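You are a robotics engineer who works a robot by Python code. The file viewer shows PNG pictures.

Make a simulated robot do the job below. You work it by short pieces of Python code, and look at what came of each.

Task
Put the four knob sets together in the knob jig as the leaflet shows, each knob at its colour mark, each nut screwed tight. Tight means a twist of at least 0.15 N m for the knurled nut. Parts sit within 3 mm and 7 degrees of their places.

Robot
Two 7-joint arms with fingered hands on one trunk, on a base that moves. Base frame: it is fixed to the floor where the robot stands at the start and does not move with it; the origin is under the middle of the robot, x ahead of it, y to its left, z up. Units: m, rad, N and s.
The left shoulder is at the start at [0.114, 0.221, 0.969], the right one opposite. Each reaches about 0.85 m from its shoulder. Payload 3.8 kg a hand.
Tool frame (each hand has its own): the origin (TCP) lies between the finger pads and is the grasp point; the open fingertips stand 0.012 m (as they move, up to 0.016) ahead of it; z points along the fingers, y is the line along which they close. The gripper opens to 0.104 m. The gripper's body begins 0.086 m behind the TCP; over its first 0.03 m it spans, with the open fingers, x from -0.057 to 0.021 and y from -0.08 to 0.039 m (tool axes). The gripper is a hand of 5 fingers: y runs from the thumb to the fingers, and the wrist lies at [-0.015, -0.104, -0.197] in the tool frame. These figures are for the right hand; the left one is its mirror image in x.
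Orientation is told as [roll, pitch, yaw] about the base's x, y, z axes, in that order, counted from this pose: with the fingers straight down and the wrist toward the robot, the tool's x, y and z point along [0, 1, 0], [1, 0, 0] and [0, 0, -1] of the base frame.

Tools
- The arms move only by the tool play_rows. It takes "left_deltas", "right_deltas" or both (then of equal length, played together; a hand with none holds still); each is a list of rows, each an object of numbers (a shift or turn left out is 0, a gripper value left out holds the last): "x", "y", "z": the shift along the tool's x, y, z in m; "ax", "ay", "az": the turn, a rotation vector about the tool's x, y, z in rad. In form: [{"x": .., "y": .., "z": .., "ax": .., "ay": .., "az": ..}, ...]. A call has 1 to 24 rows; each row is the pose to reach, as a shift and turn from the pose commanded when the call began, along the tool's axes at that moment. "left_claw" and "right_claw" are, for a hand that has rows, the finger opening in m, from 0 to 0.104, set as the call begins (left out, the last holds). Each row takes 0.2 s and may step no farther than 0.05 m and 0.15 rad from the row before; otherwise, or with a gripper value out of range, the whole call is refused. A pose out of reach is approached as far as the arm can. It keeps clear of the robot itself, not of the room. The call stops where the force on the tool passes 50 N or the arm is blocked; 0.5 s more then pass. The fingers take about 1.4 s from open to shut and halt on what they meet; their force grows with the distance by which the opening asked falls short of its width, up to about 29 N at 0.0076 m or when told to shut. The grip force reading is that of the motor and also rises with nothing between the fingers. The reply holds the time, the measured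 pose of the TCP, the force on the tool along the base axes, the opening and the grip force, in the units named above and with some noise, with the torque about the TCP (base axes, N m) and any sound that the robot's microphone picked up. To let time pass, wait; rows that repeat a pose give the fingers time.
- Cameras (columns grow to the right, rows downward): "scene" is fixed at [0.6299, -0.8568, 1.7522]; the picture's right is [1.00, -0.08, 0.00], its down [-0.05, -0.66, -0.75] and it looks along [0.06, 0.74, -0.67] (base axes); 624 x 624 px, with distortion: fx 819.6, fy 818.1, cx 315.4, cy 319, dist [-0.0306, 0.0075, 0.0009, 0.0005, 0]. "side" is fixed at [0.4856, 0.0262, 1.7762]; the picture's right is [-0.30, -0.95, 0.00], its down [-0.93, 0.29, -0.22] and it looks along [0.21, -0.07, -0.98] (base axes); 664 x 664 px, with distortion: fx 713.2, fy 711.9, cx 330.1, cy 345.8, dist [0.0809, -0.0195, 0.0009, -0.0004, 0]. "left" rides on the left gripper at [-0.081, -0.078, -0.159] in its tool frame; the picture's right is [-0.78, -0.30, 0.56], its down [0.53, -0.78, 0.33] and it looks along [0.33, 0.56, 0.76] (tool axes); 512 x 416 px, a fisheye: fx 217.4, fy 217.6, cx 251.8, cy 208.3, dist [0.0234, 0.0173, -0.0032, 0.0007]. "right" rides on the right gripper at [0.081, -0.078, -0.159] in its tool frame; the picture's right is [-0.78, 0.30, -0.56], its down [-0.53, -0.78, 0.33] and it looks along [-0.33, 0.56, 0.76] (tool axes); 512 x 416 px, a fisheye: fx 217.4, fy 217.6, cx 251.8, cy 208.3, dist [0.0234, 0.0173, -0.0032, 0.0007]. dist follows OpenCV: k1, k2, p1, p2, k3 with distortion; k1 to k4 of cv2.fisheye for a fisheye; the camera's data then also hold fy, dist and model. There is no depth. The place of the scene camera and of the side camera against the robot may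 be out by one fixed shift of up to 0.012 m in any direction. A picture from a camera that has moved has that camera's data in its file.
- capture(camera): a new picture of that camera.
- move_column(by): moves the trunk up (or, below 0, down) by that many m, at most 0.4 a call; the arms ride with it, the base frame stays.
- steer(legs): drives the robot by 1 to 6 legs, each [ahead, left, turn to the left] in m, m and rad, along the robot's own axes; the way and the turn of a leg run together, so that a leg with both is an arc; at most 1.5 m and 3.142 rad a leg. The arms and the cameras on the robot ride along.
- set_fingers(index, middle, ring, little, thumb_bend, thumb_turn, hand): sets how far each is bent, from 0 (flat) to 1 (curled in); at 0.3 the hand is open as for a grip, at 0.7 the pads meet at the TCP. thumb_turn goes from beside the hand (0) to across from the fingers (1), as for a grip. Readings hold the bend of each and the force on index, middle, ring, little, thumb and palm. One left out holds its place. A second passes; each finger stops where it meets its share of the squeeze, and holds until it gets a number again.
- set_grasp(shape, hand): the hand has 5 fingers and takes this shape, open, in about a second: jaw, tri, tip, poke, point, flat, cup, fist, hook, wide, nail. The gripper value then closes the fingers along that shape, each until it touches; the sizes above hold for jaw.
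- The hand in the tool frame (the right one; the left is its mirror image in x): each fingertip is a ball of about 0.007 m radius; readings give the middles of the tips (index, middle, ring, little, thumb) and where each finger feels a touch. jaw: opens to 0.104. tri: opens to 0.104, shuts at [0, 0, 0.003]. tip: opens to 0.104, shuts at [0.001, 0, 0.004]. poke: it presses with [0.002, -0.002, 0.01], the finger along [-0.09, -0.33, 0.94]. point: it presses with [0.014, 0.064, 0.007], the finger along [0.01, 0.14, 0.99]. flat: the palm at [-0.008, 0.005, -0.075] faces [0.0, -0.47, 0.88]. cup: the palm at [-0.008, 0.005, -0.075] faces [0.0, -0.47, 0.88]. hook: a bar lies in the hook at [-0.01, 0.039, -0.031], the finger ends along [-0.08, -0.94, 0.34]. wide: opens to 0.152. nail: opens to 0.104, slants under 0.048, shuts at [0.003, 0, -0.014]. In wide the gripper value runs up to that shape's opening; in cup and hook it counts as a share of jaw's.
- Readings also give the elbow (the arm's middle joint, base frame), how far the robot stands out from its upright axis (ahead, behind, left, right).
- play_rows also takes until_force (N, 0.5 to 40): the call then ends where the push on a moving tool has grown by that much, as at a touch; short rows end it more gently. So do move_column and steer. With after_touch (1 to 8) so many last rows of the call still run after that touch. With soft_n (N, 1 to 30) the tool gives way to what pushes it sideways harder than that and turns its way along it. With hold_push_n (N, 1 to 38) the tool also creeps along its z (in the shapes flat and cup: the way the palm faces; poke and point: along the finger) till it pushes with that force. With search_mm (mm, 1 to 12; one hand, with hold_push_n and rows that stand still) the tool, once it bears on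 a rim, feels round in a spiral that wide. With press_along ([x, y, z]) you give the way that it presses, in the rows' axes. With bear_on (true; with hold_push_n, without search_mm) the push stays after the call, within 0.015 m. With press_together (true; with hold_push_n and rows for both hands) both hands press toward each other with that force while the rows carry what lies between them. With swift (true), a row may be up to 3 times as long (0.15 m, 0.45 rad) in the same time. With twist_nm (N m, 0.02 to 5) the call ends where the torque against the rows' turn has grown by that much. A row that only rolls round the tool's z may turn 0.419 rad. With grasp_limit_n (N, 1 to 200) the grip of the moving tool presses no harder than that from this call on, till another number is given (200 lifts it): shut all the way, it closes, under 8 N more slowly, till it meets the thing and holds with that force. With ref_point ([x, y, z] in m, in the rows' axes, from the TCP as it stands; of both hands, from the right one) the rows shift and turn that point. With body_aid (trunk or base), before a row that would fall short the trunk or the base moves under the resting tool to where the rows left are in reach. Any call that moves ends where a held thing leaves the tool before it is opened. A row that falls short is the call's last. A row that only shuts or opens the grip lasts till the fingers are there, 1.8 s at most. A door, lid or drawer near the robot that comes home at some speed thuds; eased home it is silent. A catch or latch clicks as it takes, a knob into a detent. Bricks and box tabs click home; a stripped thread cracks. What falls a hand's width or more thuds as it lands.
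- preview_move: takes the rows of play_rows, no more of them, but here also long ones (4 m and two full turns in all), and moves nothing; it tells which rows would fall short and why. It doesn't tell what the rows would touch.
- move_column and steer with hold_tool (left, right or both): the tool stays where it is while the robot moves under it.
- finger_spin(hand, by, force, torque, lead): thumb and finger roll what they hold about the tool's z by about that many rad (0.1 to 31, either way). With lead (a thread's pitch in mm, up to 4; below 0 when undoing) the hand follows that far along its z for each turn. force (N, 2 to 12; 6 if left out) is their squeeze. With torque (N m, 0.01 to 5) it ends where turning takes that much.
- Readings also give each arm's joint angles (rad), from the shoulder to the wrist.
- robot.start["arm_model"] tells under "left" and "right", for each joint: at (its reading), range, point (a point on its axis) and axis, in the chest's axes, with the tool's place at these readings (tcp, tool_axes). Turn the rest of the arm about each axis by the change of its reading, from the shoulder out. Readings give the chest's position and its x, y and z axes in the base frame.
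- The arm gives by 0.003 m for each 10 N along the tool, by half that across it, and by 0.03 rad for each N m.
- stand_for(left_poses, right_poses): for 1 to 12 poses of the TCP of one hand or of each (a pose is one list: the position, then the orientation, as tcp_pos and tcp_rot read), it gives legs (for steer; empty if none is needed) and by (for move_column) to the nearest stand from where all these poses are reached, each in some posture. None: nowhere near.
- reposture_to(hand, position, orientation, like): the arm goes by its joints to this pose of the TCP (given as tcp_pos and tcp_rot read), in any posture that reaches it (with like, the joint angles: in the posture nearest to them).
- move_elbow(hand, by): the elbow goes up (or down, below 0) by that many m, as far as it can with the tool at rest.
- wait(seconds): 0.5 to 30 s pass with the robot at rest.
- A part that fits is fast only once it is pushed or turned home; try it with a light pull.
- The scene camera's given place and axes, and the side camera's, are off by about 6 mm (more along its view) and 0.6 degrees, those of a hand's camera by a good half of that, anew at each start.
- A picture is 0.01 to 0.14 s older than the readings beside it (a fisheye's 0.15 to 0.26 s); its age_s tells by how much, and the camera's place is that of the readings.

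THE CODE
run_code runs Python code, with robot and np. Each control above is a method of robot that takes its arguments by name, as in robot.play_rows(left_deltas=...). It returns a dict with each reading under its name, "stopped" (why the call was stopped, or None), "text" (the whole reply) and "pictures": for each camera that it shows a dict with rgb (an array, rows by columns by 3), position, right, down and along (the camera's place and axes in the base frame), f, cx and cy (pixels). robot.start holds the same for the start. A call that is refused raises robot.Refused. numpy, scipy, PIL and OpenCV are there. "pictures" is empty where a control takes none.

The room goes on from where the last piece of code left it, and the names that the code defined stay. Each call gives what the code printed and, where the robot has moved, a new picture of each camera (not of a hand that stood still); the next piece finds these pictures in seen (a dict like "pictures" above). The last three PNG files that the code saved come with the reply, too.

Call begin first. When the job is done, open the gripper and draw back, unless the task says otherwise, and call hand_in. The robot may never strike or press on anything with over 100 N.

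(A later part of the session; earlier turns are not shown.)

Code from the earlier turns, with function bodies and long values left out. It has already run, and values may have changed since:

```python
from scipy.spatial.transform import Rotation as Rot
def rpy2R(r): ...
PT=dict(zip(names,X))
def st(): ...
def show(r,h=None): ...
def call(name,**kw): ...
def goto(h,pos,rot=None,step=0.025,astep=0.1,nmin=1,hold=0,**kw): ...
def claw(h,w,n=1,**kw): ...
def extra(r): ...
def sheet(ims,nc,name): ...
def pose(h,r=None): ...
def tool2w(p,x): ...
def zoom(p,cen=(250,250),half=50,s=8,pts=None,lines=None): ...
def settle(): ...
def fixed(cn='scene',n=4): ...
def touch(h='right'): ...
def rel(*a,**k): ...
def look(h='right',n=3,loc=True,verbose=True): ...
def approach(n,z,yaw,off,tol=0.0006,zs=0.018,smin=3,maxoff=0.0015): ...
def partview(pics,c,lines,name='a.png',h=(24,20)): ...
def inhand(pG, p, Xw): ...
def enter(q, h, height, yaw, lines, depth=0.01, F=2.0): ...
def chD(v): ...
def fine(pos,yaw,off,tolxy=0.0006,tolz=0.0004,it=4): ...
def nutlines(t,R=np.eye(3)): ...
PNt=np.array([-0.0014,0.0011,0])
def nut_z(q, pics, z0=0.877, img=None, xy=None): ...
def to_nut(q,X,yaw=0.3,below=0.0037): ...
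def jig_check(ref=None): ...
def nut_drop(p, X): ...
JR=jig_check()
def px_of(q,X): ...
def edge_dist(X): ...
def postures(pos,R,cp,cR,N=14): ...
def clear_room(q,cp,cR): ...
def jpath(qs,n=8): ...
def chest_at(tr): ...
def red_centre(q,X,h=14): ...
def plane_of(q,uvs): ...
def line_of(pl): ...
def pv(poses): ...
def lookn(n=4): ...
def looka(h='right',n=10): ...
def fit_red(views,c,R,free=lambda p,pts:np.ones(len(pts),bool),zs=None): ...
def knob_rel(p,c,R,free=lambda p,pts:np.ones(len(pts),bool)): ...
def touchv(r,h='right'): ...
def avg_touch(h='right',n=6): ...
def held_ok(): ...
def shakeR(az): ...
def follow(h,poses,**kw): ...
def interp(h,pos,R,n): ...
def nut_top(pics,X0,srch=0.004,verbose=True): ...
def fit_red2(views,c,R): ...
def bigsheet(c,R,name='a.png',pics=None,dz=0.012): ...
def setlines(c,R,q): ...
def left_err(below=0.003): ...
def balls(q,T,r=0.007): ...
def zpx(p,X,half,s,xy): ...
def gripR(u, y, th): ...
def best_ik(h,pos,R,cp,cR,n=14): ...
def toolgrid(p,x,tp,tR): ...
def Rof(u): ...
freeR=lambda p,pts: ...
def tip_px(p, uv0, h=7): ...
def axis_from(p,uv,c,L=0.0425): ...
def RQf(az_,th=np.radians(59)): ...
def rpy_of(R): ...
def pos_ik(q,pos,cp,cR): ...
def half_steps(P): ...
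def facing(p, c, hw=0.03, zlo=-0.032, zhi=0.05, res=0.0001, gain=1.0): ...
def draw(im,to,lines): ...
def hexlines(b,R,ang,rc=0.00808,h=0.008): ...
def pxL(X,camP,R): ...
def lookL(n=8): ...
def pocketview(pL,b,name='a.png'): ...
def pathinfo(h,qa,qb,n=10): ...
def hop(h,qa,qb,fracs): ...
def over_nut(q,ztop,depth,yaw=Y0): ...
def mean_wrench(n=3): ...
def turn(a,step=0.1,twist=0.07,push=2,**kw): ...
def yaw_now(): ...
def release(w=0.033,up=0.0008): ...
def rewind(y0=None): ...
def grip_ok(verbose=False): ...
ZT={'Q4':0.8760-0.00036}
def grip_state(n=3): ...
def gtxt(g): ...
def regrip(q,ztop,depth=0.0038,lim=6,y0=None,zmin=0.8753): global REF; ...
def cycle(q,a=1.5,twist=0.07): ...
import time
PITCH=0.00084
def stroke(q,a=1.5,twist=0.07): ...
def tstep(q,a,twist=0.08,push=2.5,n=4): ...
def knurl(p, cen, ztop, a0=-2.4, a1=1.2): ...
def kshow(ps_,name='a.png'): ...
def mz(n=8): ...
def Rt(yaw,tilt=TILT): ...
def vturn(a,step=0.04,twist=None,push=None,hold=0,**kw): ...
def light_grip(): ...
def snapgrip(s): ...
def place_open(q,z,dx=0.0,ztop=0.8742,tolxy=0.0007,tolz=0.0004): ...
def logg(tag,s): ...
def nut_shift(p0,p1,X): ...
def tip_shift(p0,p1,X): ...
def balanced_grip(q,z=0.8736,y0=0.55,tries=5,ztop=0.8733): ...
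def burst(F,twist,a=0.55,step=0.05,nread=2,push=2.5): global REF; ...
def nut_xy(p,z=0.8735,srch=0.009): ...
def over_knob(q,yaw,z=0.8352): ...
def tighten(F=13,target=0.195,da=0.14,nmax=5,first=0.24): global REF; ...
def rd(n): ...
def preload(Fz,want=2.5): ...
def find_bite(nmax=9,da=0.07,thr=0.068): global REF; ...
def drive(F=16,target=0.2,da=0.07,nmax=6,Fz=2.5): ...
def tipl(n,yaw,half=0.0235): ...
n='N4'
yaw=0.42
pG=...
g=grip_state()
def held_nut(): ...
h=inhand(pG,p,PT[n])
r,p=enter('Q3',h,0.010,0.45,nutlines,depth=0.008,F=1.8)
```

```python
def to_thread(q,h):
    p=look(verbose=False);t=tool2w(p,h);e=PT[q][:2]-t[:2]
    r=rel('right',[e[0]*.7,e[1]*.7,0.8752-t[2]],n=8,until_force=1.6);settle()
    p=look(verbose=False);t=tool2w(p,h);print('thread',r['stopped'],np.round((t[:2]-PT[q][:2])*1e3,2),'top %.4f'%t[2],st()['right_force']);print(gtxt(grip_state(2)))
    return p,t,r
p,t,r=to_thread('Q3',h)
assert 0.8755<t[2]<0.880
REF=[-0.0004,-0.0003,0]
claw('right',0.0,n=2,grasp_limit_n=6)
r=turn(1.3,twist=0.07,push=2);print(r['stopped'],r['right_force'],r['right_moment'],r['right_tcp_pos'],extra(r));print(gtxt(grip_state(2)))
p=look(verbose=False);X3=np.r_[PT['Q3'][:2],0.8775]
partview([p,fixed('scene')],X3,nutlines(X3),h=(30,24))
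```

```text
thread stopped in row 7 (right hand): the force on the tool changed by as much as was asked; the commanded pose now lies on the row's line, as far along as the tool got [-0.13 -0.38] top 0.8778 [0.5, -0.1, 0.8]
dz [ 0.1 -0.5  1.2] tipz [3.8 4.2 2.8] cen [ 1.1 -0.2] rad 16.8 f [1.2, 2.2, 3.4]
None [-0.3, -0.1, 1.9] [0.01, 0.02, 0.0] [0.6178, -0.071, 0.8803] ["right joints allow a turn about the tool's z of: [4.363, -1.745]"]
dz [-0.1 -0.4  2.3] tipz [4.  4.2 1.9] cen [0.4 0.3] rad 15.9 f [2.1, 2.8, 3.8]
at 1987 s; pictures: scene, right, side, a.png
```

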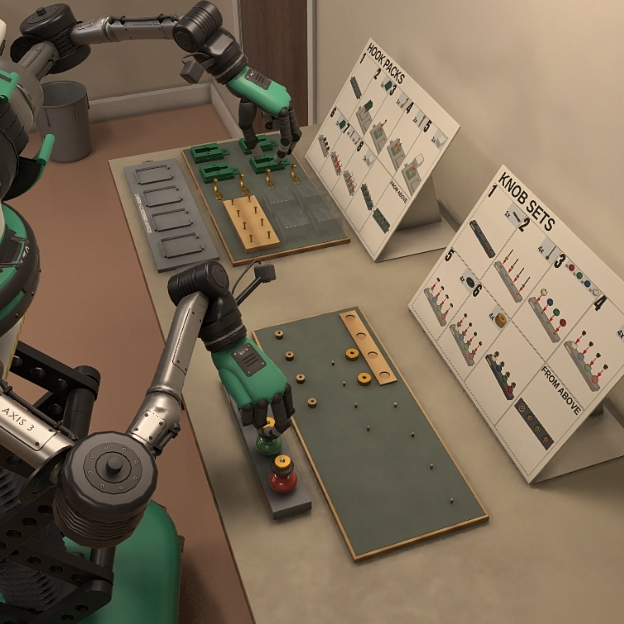

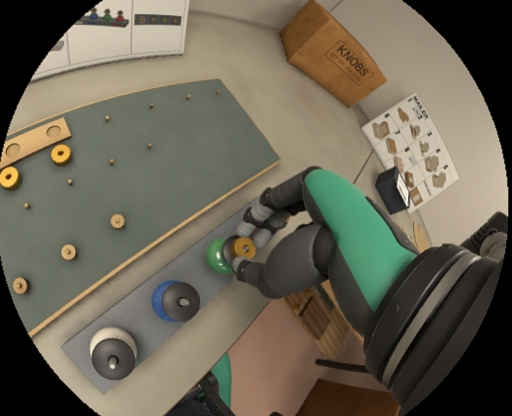

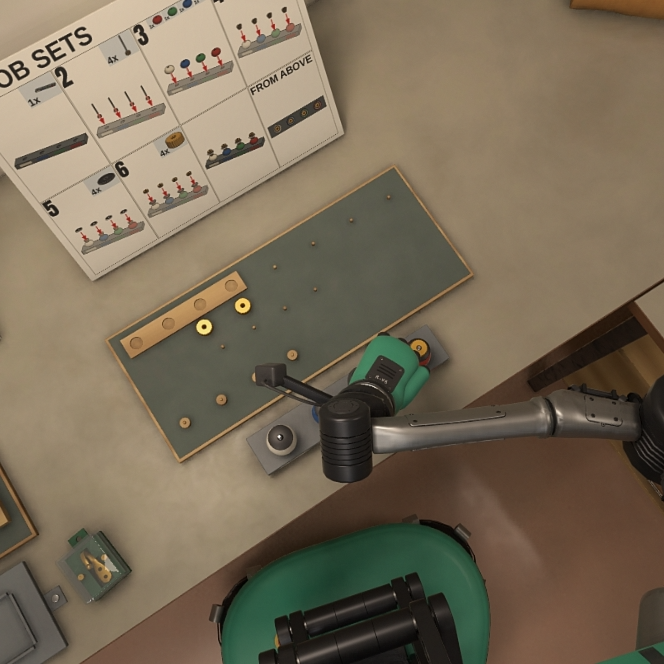

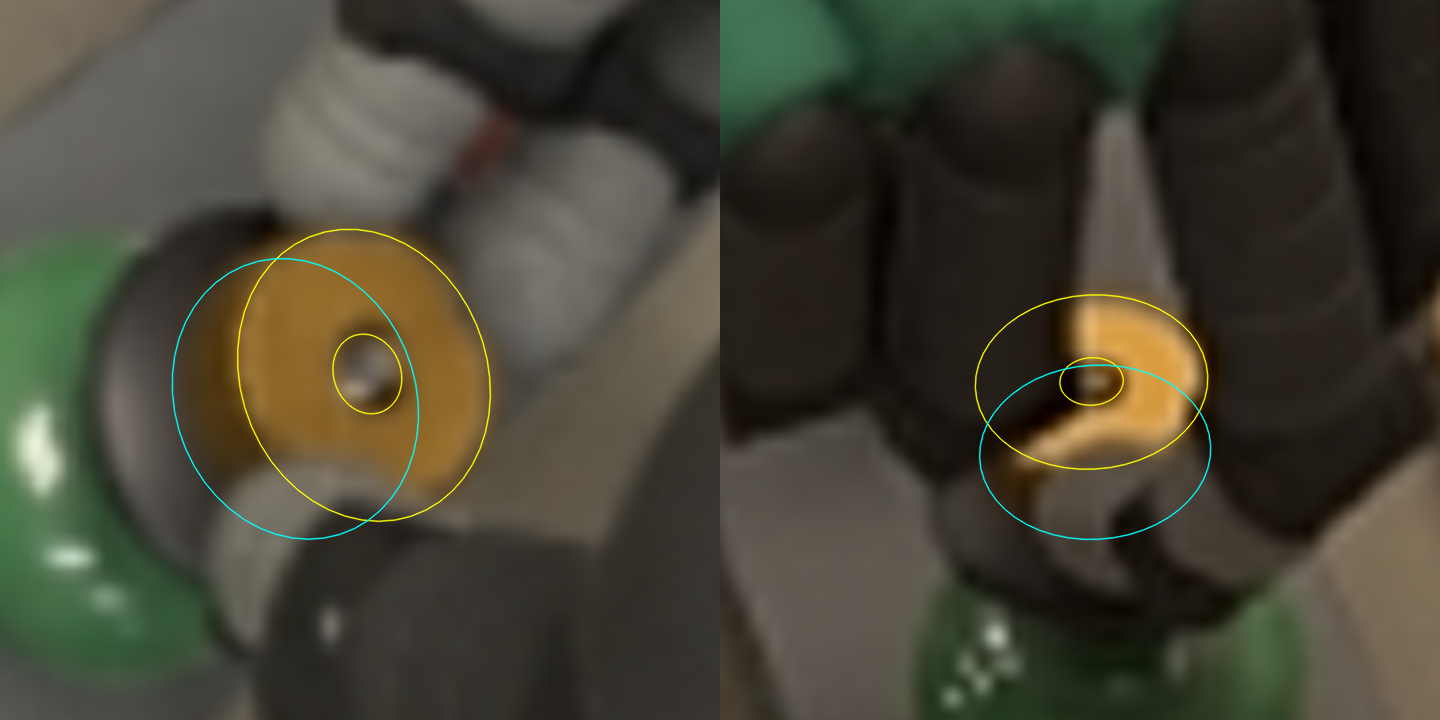

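```python
ZT['Q3']=0.8776
def run_stroke(q,a=1.4,y0=0.55,lim=6.5):
    global REF;REF=[-0.0004,-0.0002,0.0]
    z=max(ZT[q]-0.0014,0.8737)
    p0=place_open(q,z,0,ZT[q],tolxy=0.0009,tolz=0.0006)
    claw('right',0.0,n=3,grasp_limit_n=3.5);s=claw('right',0.0,n=2,grasp_limit_n=lim);cen,P,dz,f=snapgrip(s)
    if not (np.isfinite(dz).all() and dz.min()<0.002 and min(f)>0.5 and 0.0140<np.linalg.norm(P[0,:2]-cen)<0.0185 and np.linalg.norm(cen)<0.0045):
        logg('BAD GRIP',s);release(up=0);return None
    y=yaw_now();r=vturn(a,step=0.1,twist=0.08,push=2);da=y-yaw_now();ZT[q]-=da*PITCH/(2*np.pi)
    s=settle();m=(r['right_moment'][2]+s['right_moment'][2])/2;cen,P,dz2,f2=snapgrip(s)
    print('   turned %.2f'%da,'STOP' if r['stopped'] else '','M %.3f'%m,'Fz',s['right_force'][2],'dz',np.round(dz*1e3,1),np.round(dz2*1e3,1),'f',f2,'est top %.4f'%ZT[q],[l for l in extra(r) if 'joints allow' not in l and not l.startswith('stopped in row')] or '')
    release(up=0.0006);vturn(yaw_now()-y0,step=0.14)
    if np.nanmin(dz2)>0.0025: return None
    return m,bool(r['stopped'])
def run_down(q,N,**kw):
    bad=0
    for k in range(N):
        o=run_stroke(q,**kw)
        if o is None:
            bad+=1
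            if bad>1: print('stop: bad grips');break
            continue
        if o[1] or (o[0]>0.045 and ZT[q]<0.8750): print('stop: torque');break
    print(jig_check(JR),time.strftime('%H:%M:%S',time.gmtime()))
    p=look(verbose=False);Xq=np.r_[PT[q][:2],ZT[q]];partview([p,fixed('scene')],Xq,nutlines(Xq),h=(30,24))
release(up=0.0005)
r=goto('right',pose('right')[0],Rt(yaw_now()),step=0.01)
vturn(yaw_now()-0.55,step=0.14);settle()
p=look(verbose=False);e=np.r_[PT['Q3'][:2],ZT['Q3']-0.0014-0.0035]-tool2w(p,PNt+[0,0,0.0035]);print(np.round(e*1e3,1));r=rel('right',e,n=4,until_force=2.5);assert not r['stopped']
run_down('Q3',6)
```

```text
[-0.5  0.  -2.4]
  err [-0.3 -0.3  0.1] k 2 nut [-1.2 -0.2] s 3.0
   turned 1.41  M 0.010 Fz 0.7 dz [ 0.5 -0.3 -0.4] [-0.7  0.  -0.7] f [3.0, 2.5, 4.9] est top 0.8774 
  err [-0.  -0.8  0.4] k 1 nut [-1.2 -0.4] s 3.1
   turned 1.40  M 0.035 Fz 1.7 dz [ 1.1 -1.5 -0.2] [-0.2 -0.5  1.2] f [4.3, 2.9, 6.0] est top 0.8772 
Traceback (most recent call last):
  File "code18", line 16, in look
    if loc: localize(p,verbose=verbose)
            ~~~~~~~~^^^^^^^^^^^^^^^^^^^
  File "code32", line 23, in localize
    s=least_squares(res,np.zeros(6),loss='soft_l1',x_scale=.001)
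  File "code32", line 22, in res
    def res(e): return np.r_[((proj(p,Xs,base+e)-U)/sg).ravel(),e/([sig[0]]*3+[sig[1]]*3)]
                               ~~~~^^^^^^^^^^^^^
  File "code3", line 16, in proj
    R,t=camRt(p,corr); X=np.asarray(X,float); Y=(X-t)@R
                                                 ~^~
ValueError: operands could not be broadcast together with shapes (0,) (3,)
at 2020 s; pictures: scene, right, side
```

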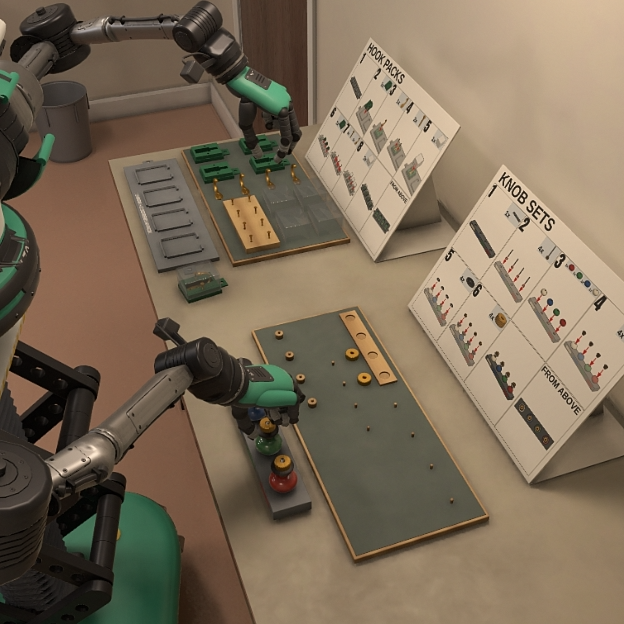

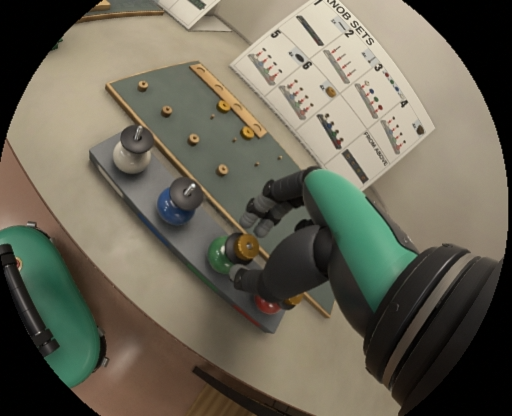

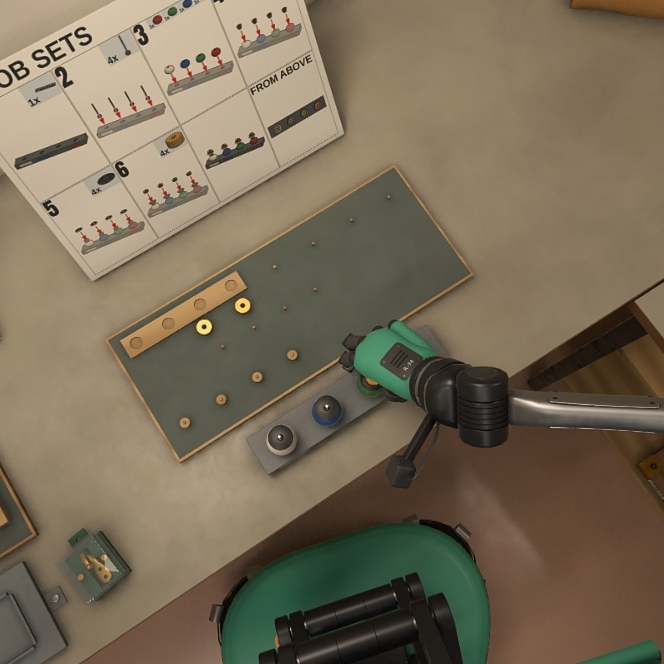

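```python
_rs=run_stroke
def run_stroke(q,**kw):
    settle();return _rs(q,**kw)
run_down('Q3',8)
```

```text
err [ 0.  -0.5 -0.6] k 2 nut [-1.2 -0.1] s 2.9
   turned 1.40  M 0.020 Fz 0.8 dz [-0.4  0.5  0.6] [-0.9 -0.1  0.7] f [2.8, 2.4, 3.9] est top 0.8770 
  err [-0.6 -0.   0.1] k 2 nut [-1.3 -0.1] s 2.9
   turned 1.40  M 0.010 Fz 2.1 dz [-0.4  0.1 -0.1] [0.  0.3 0.5] f [4.4, 3.1, 7.1] est top 0.8769 
  err [-0.2 -0.   0.5] k 1 nut [-1.2 -0.2] s 3.0
   turned 1.40  M 0.025 Fz 3.1 dz [ 1.3 -0.8  1.2] [0.  0.4 2.3] f [4.0, 3.5, 9.1] est top 0.8767 
  err [ 0.1 -0.1  0.5] k 3 nut [-1.3 -0.4] s 3.2
   turned 1.39  M 0.015 Fz 1.3 dz [ 0.2 -2.5 -0.2] [0.1 0.1 0.7] f [4.4, 3.3, 6.0] est top 0.8765 
  err [0.6 0.3 0.5] k 0 nut [-1.1 -0.4] s 3.1
   turned 1.40  M 0.025 Fz 2.3 dz [ 0.1  1.6 -0.4] [0.5 1.6 1.1] f [4.0, 5.4, 7.1] est top 0.8763 
  err [ 0.1 -0.2 -0.1] k 3 nut [-0.9 -0.4] s 3.3
   turned 1.40  M 0.015 Fz 2.0 dz [-0.7 -1.1 -0.3] [-0.2 -1.2 -0.6] f [4.2, 2.8, 6.3] est top 0.8761 
  err [0.  0.1 0.3] k 1 nut [-0.9 -0.4] s 3.4
   turned 1.40  M 0.025 Fz 0.5 dz [ 0.  -0.2  0.5] [0.9 0.1 0.4] f [4.6, 3.2, 6.2] est top 0.8759 
  err [0.3 0.2 0.4] k 2 nut [-0.9 -0.3] s 3.2
   turned 1.40  M 0.010 Fz 2.7 dz [-0.7 -0.2  0.4] [-0.8  1.3  0.9] f [5.4, 4.6, 7.3] est top 0.8757 
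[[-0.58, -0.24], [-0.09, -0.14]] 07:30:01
at 2126 s; pictures: scene, side, a.png
```

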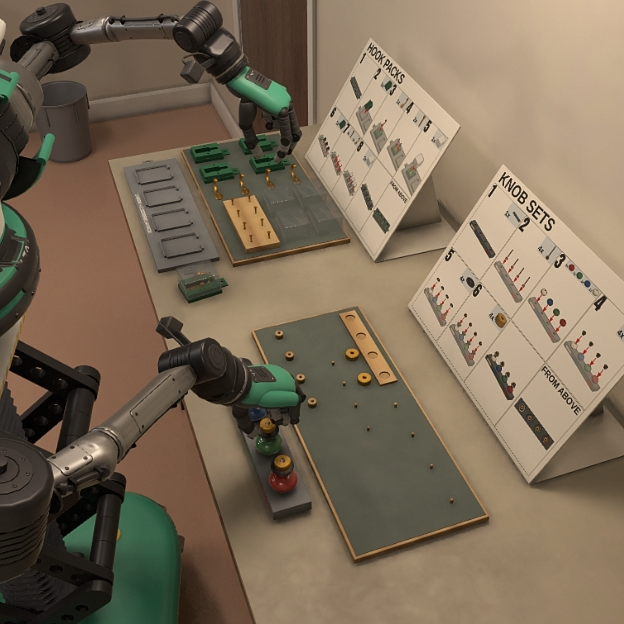

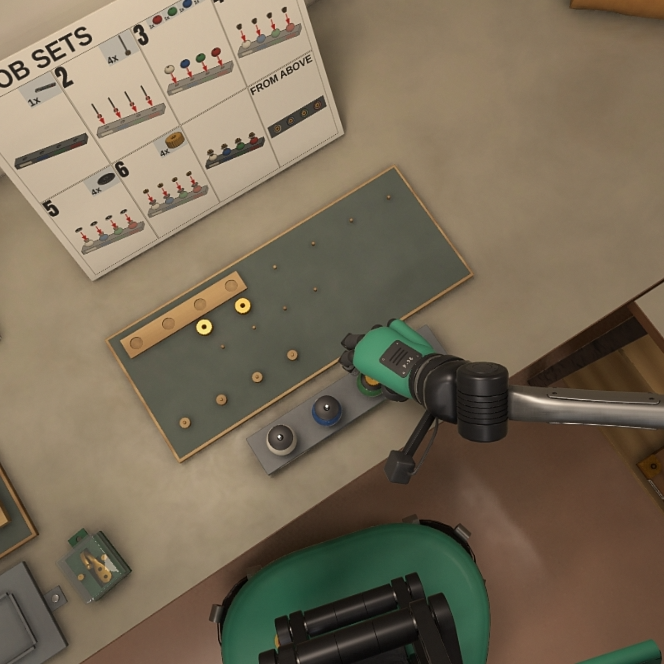

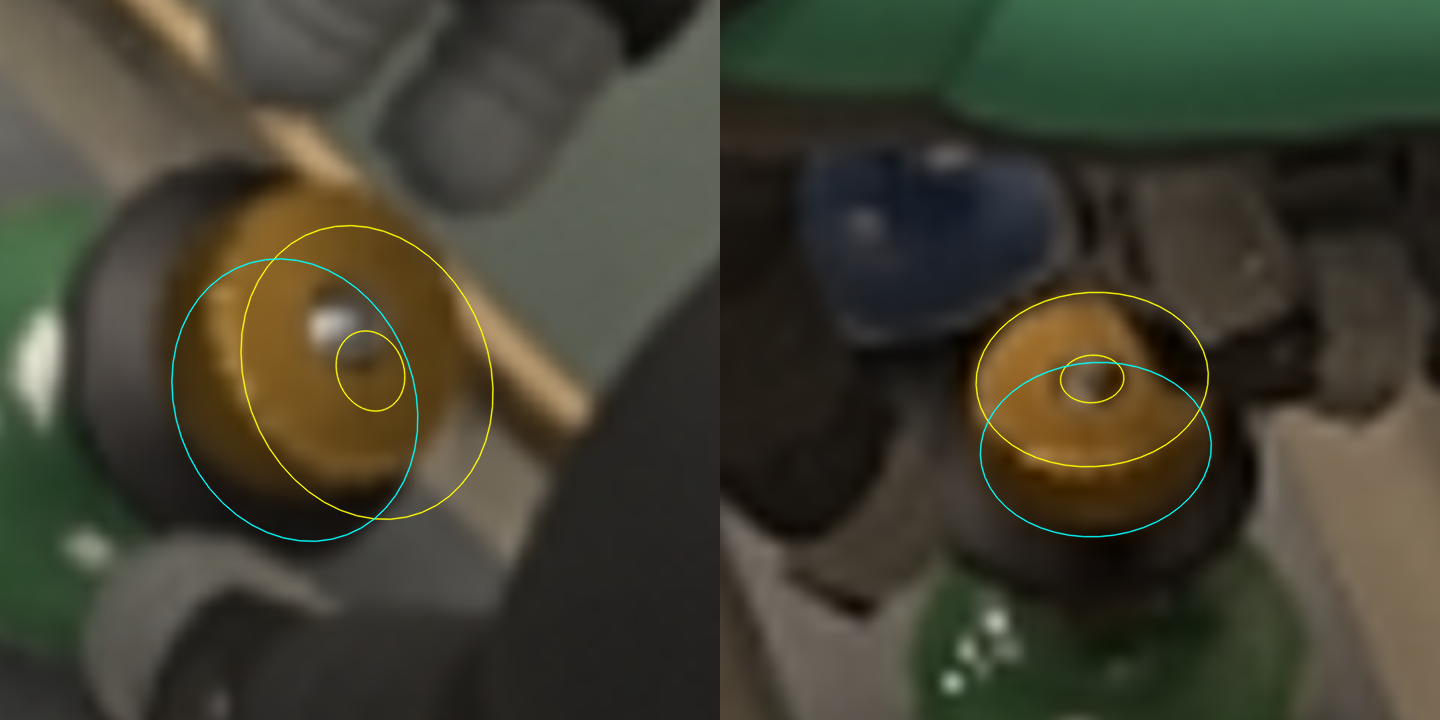

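```python
def run_down(q,N,**kw):
    bad=0
    for k in range(N):
        o=run_stroke(q,**kw)
        if o is None:
            bad+=1
            if bad>1: print('stop: bad grips');break
            continue
        if o[1] or (o[0]>0.05 and ZT[q]<0.8748): print('stop: torque');break
    settle();print(jig_check(JR),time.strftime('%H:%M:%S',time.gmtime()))
    p=look(verbose=False);Xq=np.r_[PT[q][:2],ZT[q]];partview([p,fixed('scene')],Xq,nutlines(Xq),h=(30,24))
run_down('Q3',11)
```

```text
err [-0.   0.6  0.3] k 4 nut [-1.  -0.2] s 3.3
   turned 1.40  M 0.025 Fz 2.4 dz [ 0.6  1.4 -0.2] [-1.9  1.2 -0.2] f [5.4, 3.2, 5.7] est top 0.8755 
  err [0.5 0.  0.1] k 0 nut [-0.9 -0.5] s 3.7
   turned 1.40  M 0.025 Fz 2.6 dz [-0.7  1.9  0.8] [-0.3  3.3  0.1] f [3.2, 5.9, 6.1] est top 0.8754 
  err [0.4 0.3 0.5] k 0 nut [-0.9 -0.6] s 3.4
   turned 1.40  M 0.035 Fz 2.4 dz [-0.2  1.4  0.1] [0.5 0.8 2.7] f [4.1, 3.0, 6.5] est top 0.8752 
  err [0.3 0.2 0.1] k 3 nut [-0.9 -0.7] s 3.4
   turned 1.40  M -0.005 Fz 1.4 dz [-1.   1.2  0.8] [-1.4  1.1  0.9] f [3.0, 4.6, 7.2] est top 0.8750 
  err [-0.4  0.3  0.2] k 0 nut [-1.1 -0.3] s 3.5
   turned 1.40  M 0.035 Fz 2.5 dz [-0.1  3.9 -0.3] [0.3 3.5 1.4] f [3.0, 3.8, 4.2] est top 0.8748 
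  err [0.2 0.6 0.2] k 2 nut [-1.1 -0.1] s 3.3
   turned 1.40  M -0.005 Fz 1.7 dz [ 0.4  2.3 -0.1] [-0.5  1.8  1.1] f [2.7, 3.3, 4.1] est top 0.8746 
  err [-0.   0.1 -0.2] k 3 nut [-1.  -0.7] s 3.3
   turned 1.39  M 0.045 Fz 2.0 dz [0.1 2.3 1.1] [0.6 4.5 0.6] f [3.8, 6.5, 6.2] est top 0.8744 
  err [-0.1  0.2  0. ] k 3 nut [-0.7 -0.5] s 3.4
   turned 1.40  M 0.045 Fz 1.5 dz [ 0.   2.1 -0.6] [ 0.5  4.6 -0.1] f [3.0, 5.2, 6.1] est top 0.8742 
  err [-0.3  0.2 -0.3] k 1 nut [-0.8 -0.3] s 3.6
   turned 1.40  M 0.030 Fz 3.1 dz [-0.5  2.1 -0.1] [0.6 3.9 0.1] f [3.4, 6.0, 6.3] est top 0.8740 
  err [-0.7  0.3  0.3] k 0 nut [-0.6 -0.3] s 3.7
   turned 1.40  M 0.045 Fz 3.9 dz [0.1 6.7 0.5] [ 1.   4.1 -1.2] f [3.0, 7.1, 6.7] est top 0.8739 
  err [-0.   0.4 -0.1] k 0 nut [-0.7 -0.3] s 3.8
   turned 1.40  M 0.030 Fz 3.4 dz [0.2 2.2 0.2] [0.3 3.1 0. ] f [4.0, 5.7, 6.5] est top 0.8737 
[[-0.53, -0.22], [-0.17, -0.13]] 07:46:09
at 2269 s; pictures: scene, side, a.png
```

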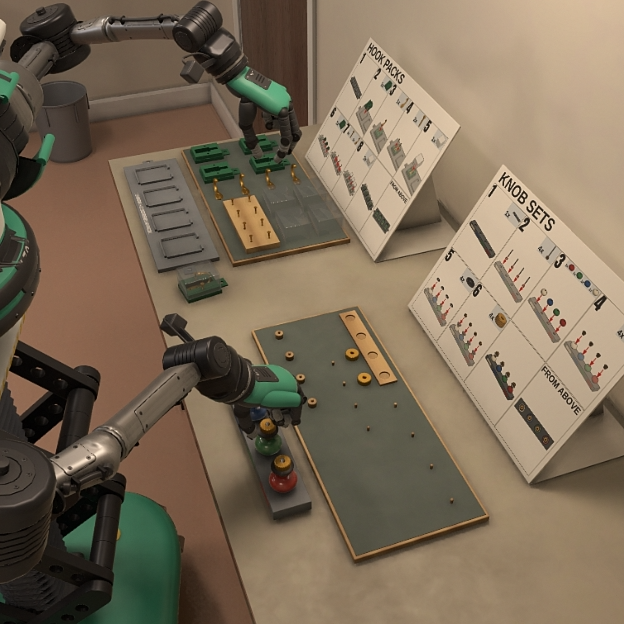

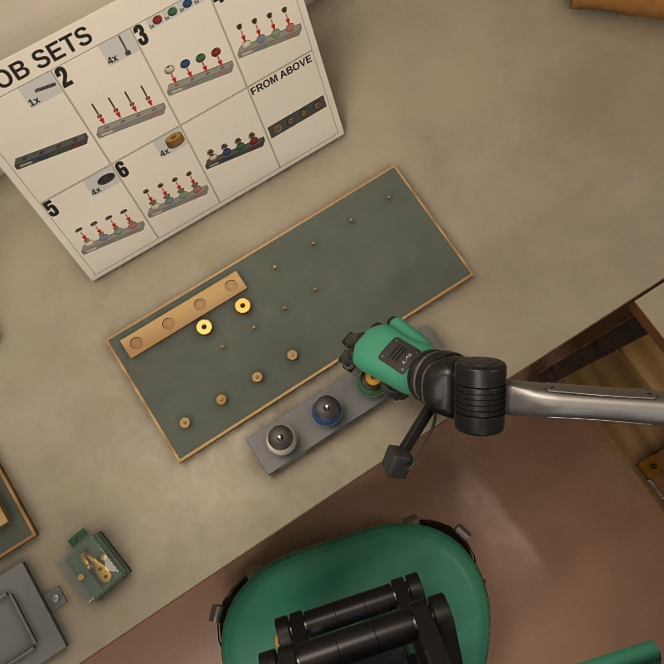

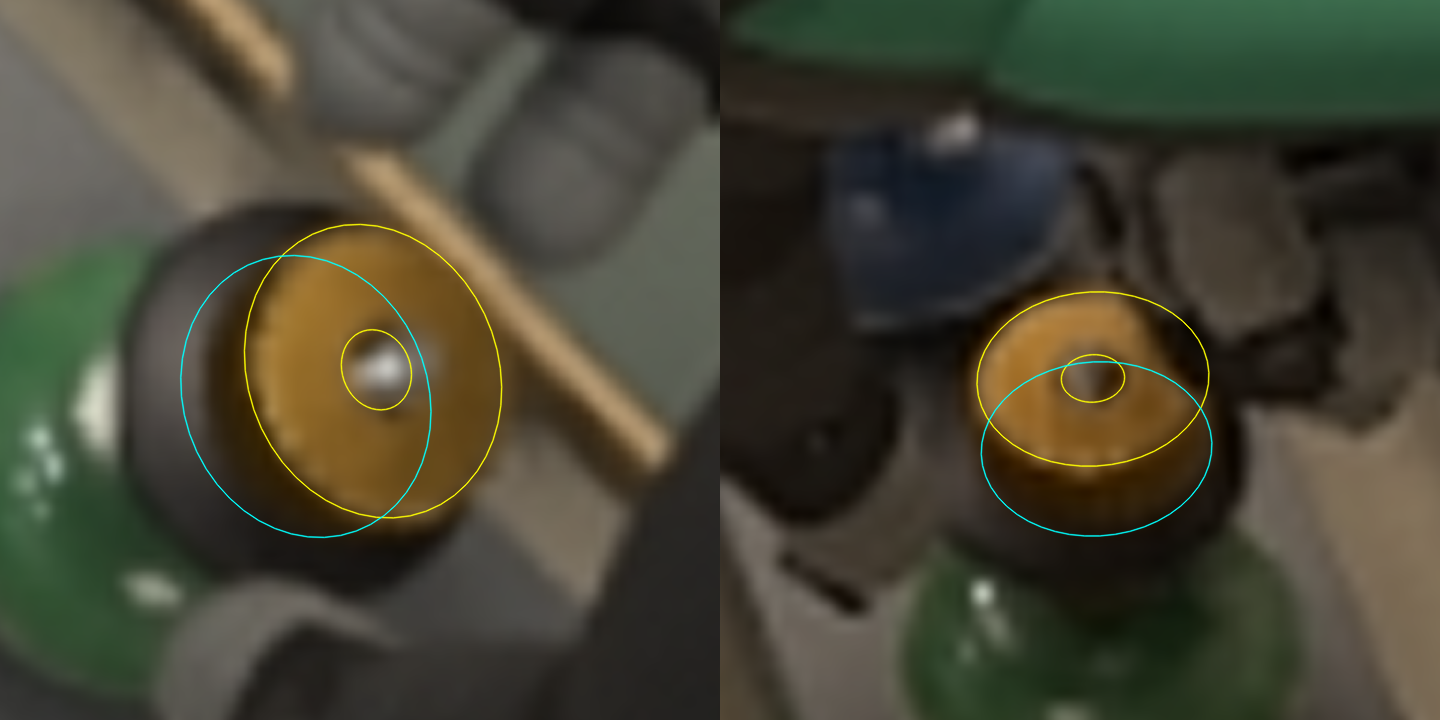

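```python
def logged_stroke(q,F,z=0.8738,da=0.16,n=8,stop=0.105,ztop=0.874,y0=0.55,pre=2.2,nr=2):
    global REF;REF=[-0.0003,0.0,0.0]
    if not balanced_grip(q,z=z,y0=y0,ztop=ztop): print('no balanced grip');return None
    s=claw('right',0.0,n=2,grasp_limit_n=F);s,m,Fz=rd(1);log=[]
    for k in range(n):
        preload(Fz,pre);vturn(da,step=0.055);s,m,Fz=rd(nr);cen,P,dz,f=snapgrip(s);log.append(m)
        print('   yaw %.2f M %.3f Fz %.1f'%(yaw_now(),m,Fz),'dz',np.round(dz*1e3,1),'f',f,'cen',np.round(cen*1e3,1))
        if not np.nanmin(dz)<0.002 or abs(f[0]-f[1])>0.5*F or abs(cen[0]-P[2,0])>0.0045: print('   grip not good');release(up=0);return None
        if m>stop: return m,Fz
    release(up=0);return None
b=logged_stroke('Q3',10.5,z=0.8740)
print(b)
if b: log=drive(F=16,Fz=b[1],nmax=min(6,int((yaw_now()+0.9)/0.07)))
settle();print(jig_check(JR))
p=look(verbose=False);X3=np.r_[PT['Q3'][:2],0.874];partview([p,fixed('scene')],X3,nutlines(X3),h=(30,24))
```

```text
err [ 0.   0.1 -0.2] k 2 nut [-0.7 -0.3] s 3.7
  grip dz [ 0.7  1.8 -0.2] tips [[9.0, 14.5, 3.4], [-9.2, 13.1, 3.8], [-0.7, -15.5, 3.1]] cen [0.9 0.5] f [2.6 3.6 4.7]
   shift [ 0.   0.4 -0. ]
  err [-0.3  0.1 -0.1] k 0 nut [-0.8 -0.2] s 3.6
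  grip dz [0.  2.6 0.4] tips [[9.8, 13.5, 4.3], [-8.6, 15.9, 3.4], [-0.1, -13.6, 2.6]] cen [-1.   2.1] f [4.5 3.7 6.6]
   shift [-1.2  2.4 -0. ]
  err [-0.4  0.1 -0.2] k 0 nut [-0.6 -0.4] s 3.9
  grip dz [ 0.1  1.5 -0.6] tips [[8.5, 14.1, 3.8], [-9.0, 14.0, 3.6], [0.3, -16.1, 3.2]] cen [-0.2  0.2] f [3.1 3.4 6.3]
   shift [-0.3  0.3 -0. ]
   yaw 0.38 M 0.020 Fz 2.8 dz [-0.1  2.7 -0.1] f [5.4, 7.0, 10.6] cen [-1.3 -0.2]
   yaw 0.23 M 0.040 Fz 2.8 dz [-0.4  2.5 -0.4] f [5.1, 7.7, 10.5] cen [-1.3 -0.3]
   yaw 0.07 M 0.015 Fz 2.6 dz [-0.3  3.4  0.1] f [5.2, 7.7, 10.3] cen [-1.3 -0.3]
   yaw -0.09 M 0.030 Fz 1.9 dz [0.  3.1 0.1] f [5.5, 9.4, 10.0] cen [-1.3 -0.3]
   yaw -0.25 M 0.040 Fz 2.5 dz [ 2.4  1.3 -0.3] f [6.7, 6.6, 10.2] cen [-1.6 -0.3]
   yaw -0.41 M 0.030 Fz 0.9 dz [ 1.9  6.3 -0.1] f [5.0, 5.8, 8.8] cen [-1.7  0.6]
   yaw -0.57 M 0.075 Fz 4.0 dz [3.  6.3 0.2] f [11.2, 6.6, 8.9] cen [-2.1  0.7]
   yaw -0.73 M 0.070 Fz 2.8 dz [2.5 6.4 0.4] f [11.4, 5.8, 9.0] cen [-2.1  0.7]
   grip not good
None
[[-0.53, -0.19], [0.03, 0.43]]
at 2309 s; pictures: scene, right, side, a.png
```

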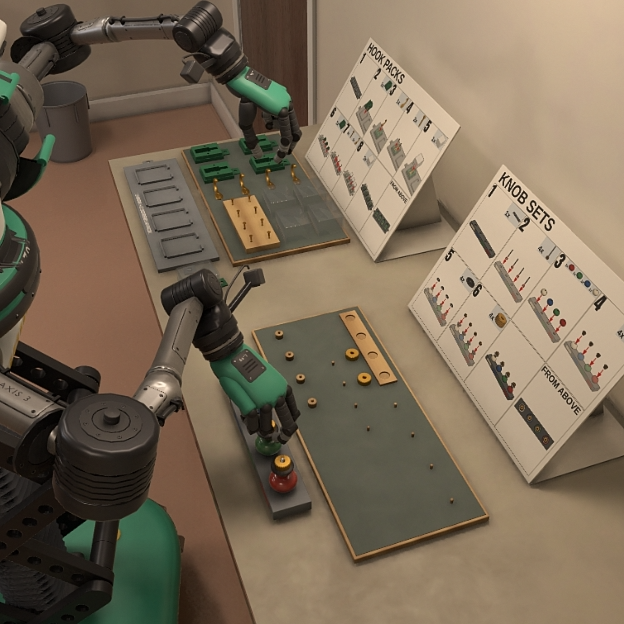

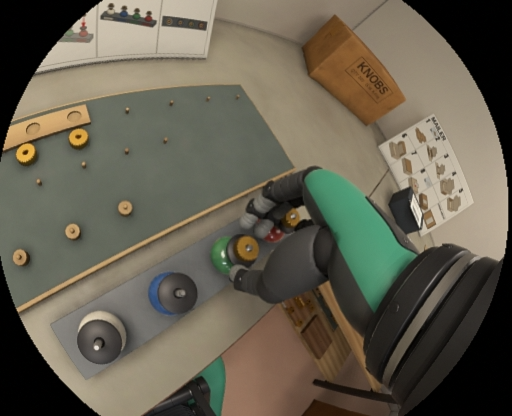

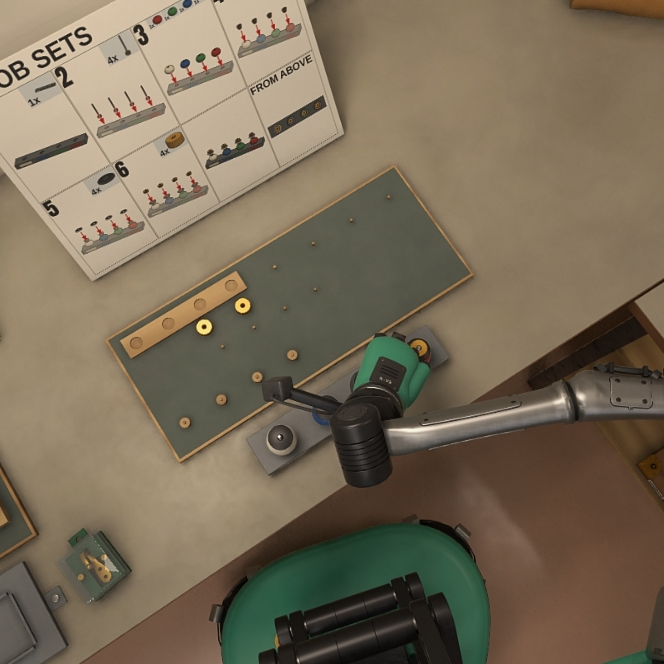

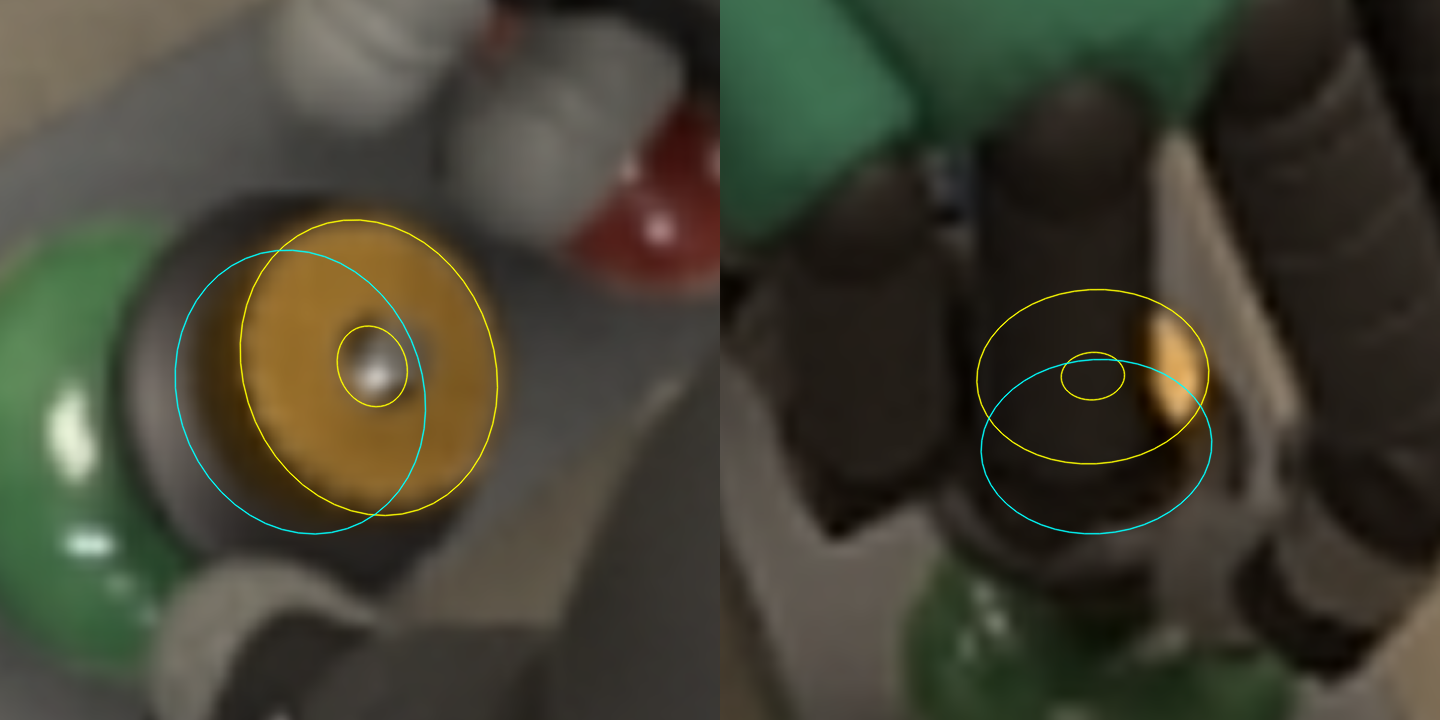

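```python
def survey(qs,at=(0.72,-0.16,1.0)):
    r=rel('right',[0,0,0.012],n=4,until_force=3);assert not r['stopped']
    r=rel('right',[0,0,0.03],n=3)
    goto('right',at,[0,0,0.3],step=0.022,astep=0.12);settle()
    pR=look(n=5,verbose=False);ps=fixed('scene',8);pS=fixed('side',8);out={}
    for q in qs:
        NT=nut_top([pR,pS,ps],np.r_[PT[q][:2],0.8745]);out[q]=NT;print(q,np.round((NT[:2]-PT[q][:2])*1e3,2),'top %.4f'%NT[2])
    return out,pR,ps,pS
def come_down(q,z,y0=0.55):
    goto('right',np.r_[PT[q][:2],0.925]-Rt(y0)@PNt,Rt(y0),step=0.022,right_claw=0.033)
    goto('right',np.r_[PT[q][:2],z+0.018]-Rt(y0)@PNt,Rt(y0),step=0.012);settle()
    p=look(verbose=False);e=np.r_[PT[q][:2],z+0.012-0.0035]-tool2w(p,PNt+[0,0,0.0035]);rel('right',e,n=3,until_force=2.5);settle()
    p=look(verbose=False);e=np.r_[PT[q][:2],z+0.001-0.0035]-tool2w(p,PNt+[0,0,0.0035]);r=rel('right',e,n=7,until_force=2.5);assert not r['stopped'];settle()
o,pR,ps,pS=survey(['Q3','Q4'])
X=np.r_[(PT['Q3'][:2]+PT['Q4'][:2])/2,0.86]
sheet([zoom(ps,px_of(ps,X),45,10),zoom(pR,px_of(pR,X),45,10)],2,'a.png')
```

```text
nut top [ 0.6179 -0.0725  0.8739] [('right', [0.22, -0.16], 10.6, np.float64(8.0)), ('side', [-0.01, 0.12], 10.5, np.float64(8.2)), ('scene', [-0.2, 0.07], 10.6, np.float64(6.9))]
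Q3 [-0.15 -0.44] top 0.8739
  nut top [ 0.6365 -0.1403  0.874 ] [('right', [0.33, -0.25], 10.6, np.float64(7.4)), ('side', [0.05, 0.23], 10.5, np.float64(7.3)), ('scene', [-0.33, 0.11], 10.6, np.float64(7.6))]
Q4 [ 0.   -0.62] top 0.8740
at 2314 s; pictures: scene, right, side, a.png
```

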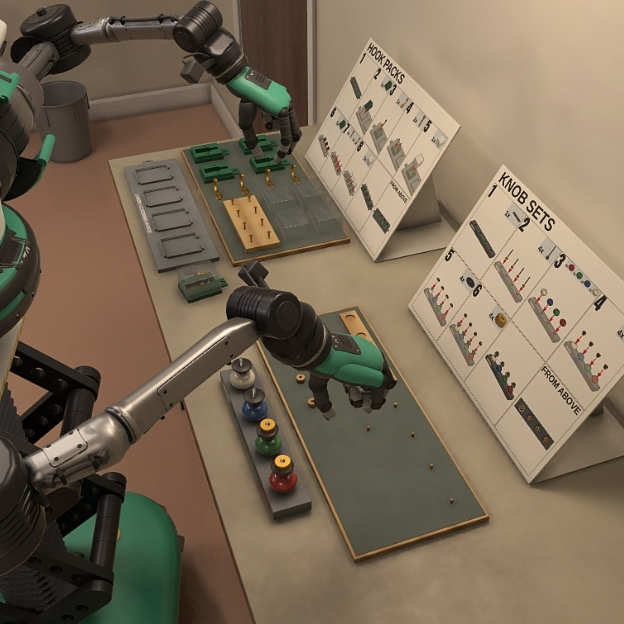

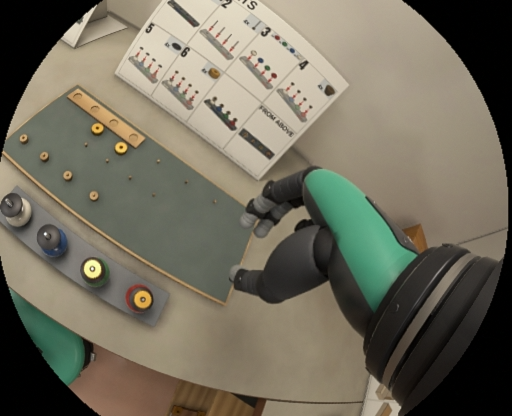

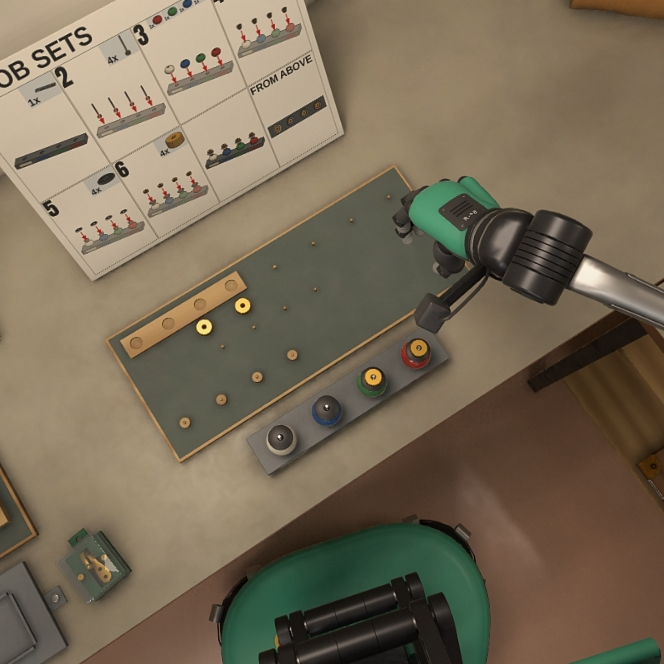

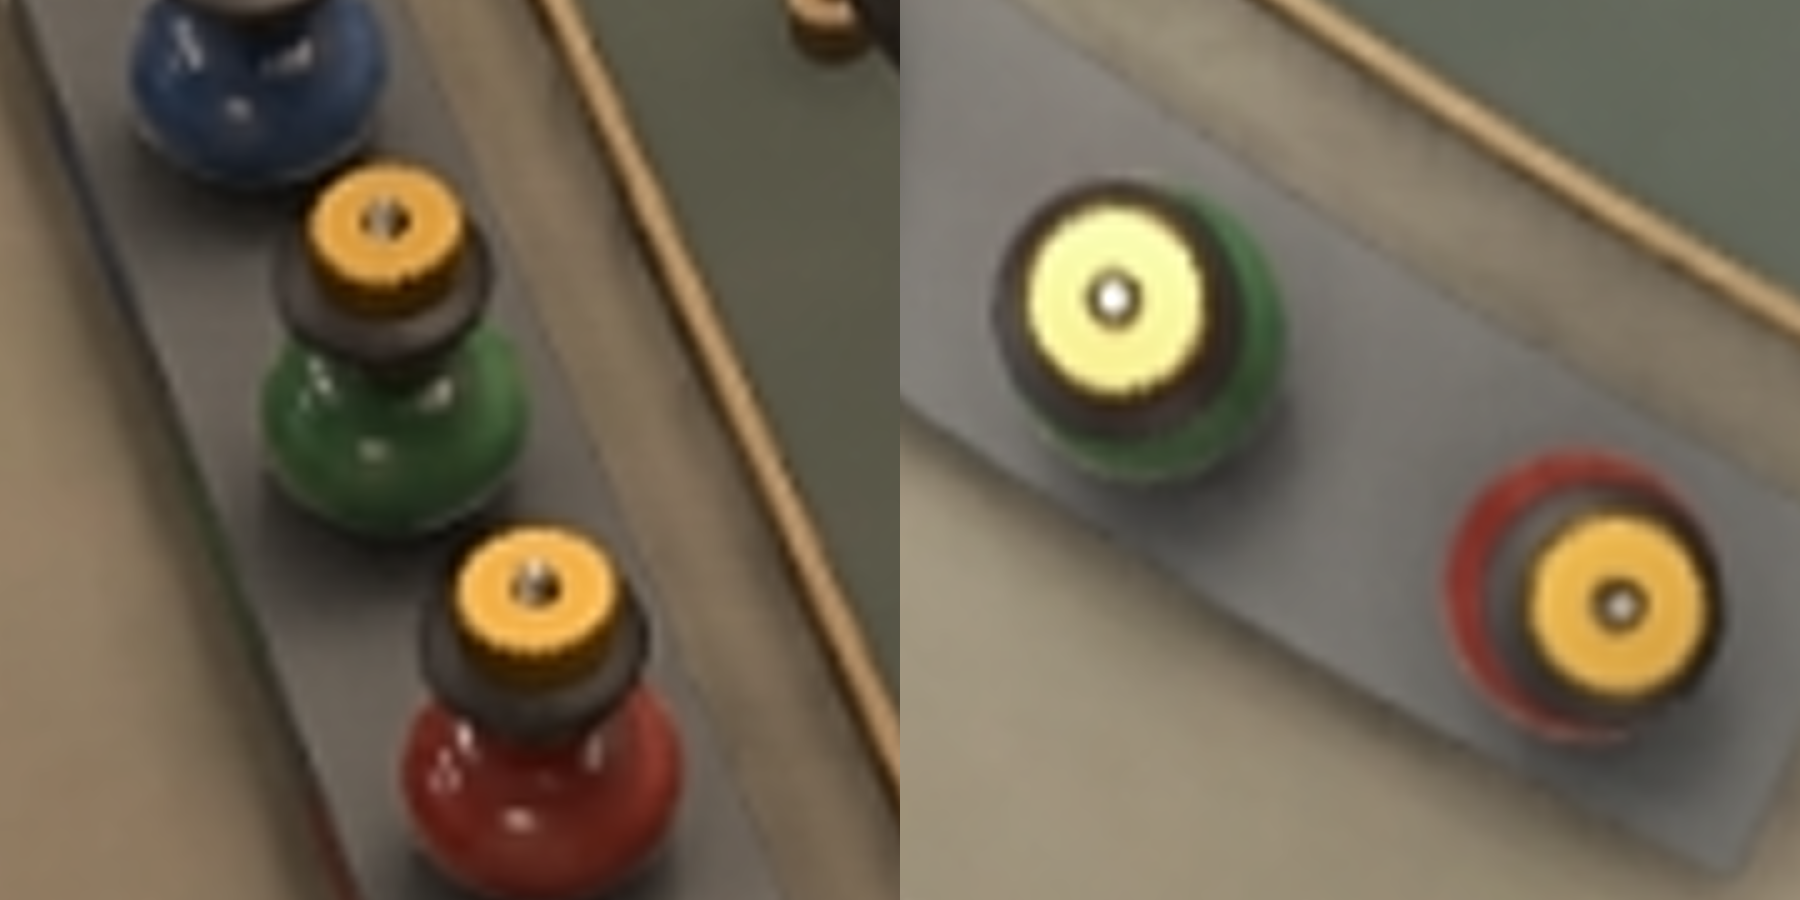

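```python
def Rt(yaw,tilt=0.05,ty=0.03): return rpy2R([0,0,yaw])@Rot.from_rotvec([-tilt,-ty,0]).as_matrix()
print('heights mm idx,mid,thumb',np.round((np.array([[0.009,0.014,0],[-0.009,0.014,0],[0,-0.016,0]])@Rt(0.5).T)[:,2]*1e3,2))
```

```text
heights mm idx,mid,thumb [ 0.43  0.97 -0.8 ]
at 2314 s; pictures: none, as the robot has not moved
```

```python
def balanced_grip(q,z=0.8736,y0=0.55,tries=5,ztop=0.8733,dzmax=0.0022):
    if abs(yaw_now()-y0)>0.06: vturn(yaw_now()-y0,step=0.12)
    settle()
    for k in range(tries):
        p0=place_open(q,z,0,ztop);D,P,cen,f=light_grip();p1=look(n=2,verbose=False);d=tip_shift(p0,p1,np.r_[PT[q][:2],0.875]);print('   shift',np.round(d*1e3,1))
        if abs(d[0])<0.0012 and abs(d[1])<0.0018 and abs(f[0]-f[1])<1.8 and D[:,2].max()<dzmax: return True
        release(up=0)
    return False
come_down('Q3',0.8742)
b=logged_stroke('Q3',10.5,z=0.8742,pre=1.6,stop=0.09)
print(b)
if b: log=drive(F=16,Fz=b[1],nmax=min(6,int((yaw_now()+0.9)/0.07)))
settle();print(jig_check(JR))
p=look(verbose=False);partview([p,fixed('scene')],X3,nutlines(X3),h=(30,24))
```

```text
err [-0.1 -0.1 -0.3] k 2 nut [-1.2 -0.7] s 3.4
  grip dz [ 0.1 -0.5 -0.2] tips [[8.2, 12.7, 3.9], [-8.8, 13.3, 4.2], [0.5, -16.0, 3.2]] cen [-0.8 -0.3] f [3.6 3.6 7. ]
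   shift [-0.5  0.2  0. ]
   yaw 0.39 M 0.060 Fz 1.8 dz [-0.3 -2.5  0.5] f [5.2, 5.0, 10.3] cen [-2.3 -0.8]
   yaw 0.23 M 0.075 Fz 1.0 dz [ 0.3 -2.6  0.4] f [7.6, 5.0, 10.6] cen [-2.3 -0.8]
   yaw 0.07 M 0.015 Fz 3.0 dz [-0.3  5.6  4.1] f [4.6, 4.9, 11.0] cen [-2.1  0. ]
   yaw -0.09 M 0.055 Fz 3.8 dz [0.2 3.3 3.7] f [5.8, 5.1, 10.1] cen [-2.1  0.7]
   yaw -0.24 M 0.075 Fz 2.7 dz [2.4 1.8 4. ] f [5.7, 4.8, 9.0] cen [-4.  0.]
   grip not good
None
[[-0.72, -0.25], [-0.36, -0.17]]
at 2341 s; pictures: scene, right, side, a.png
```

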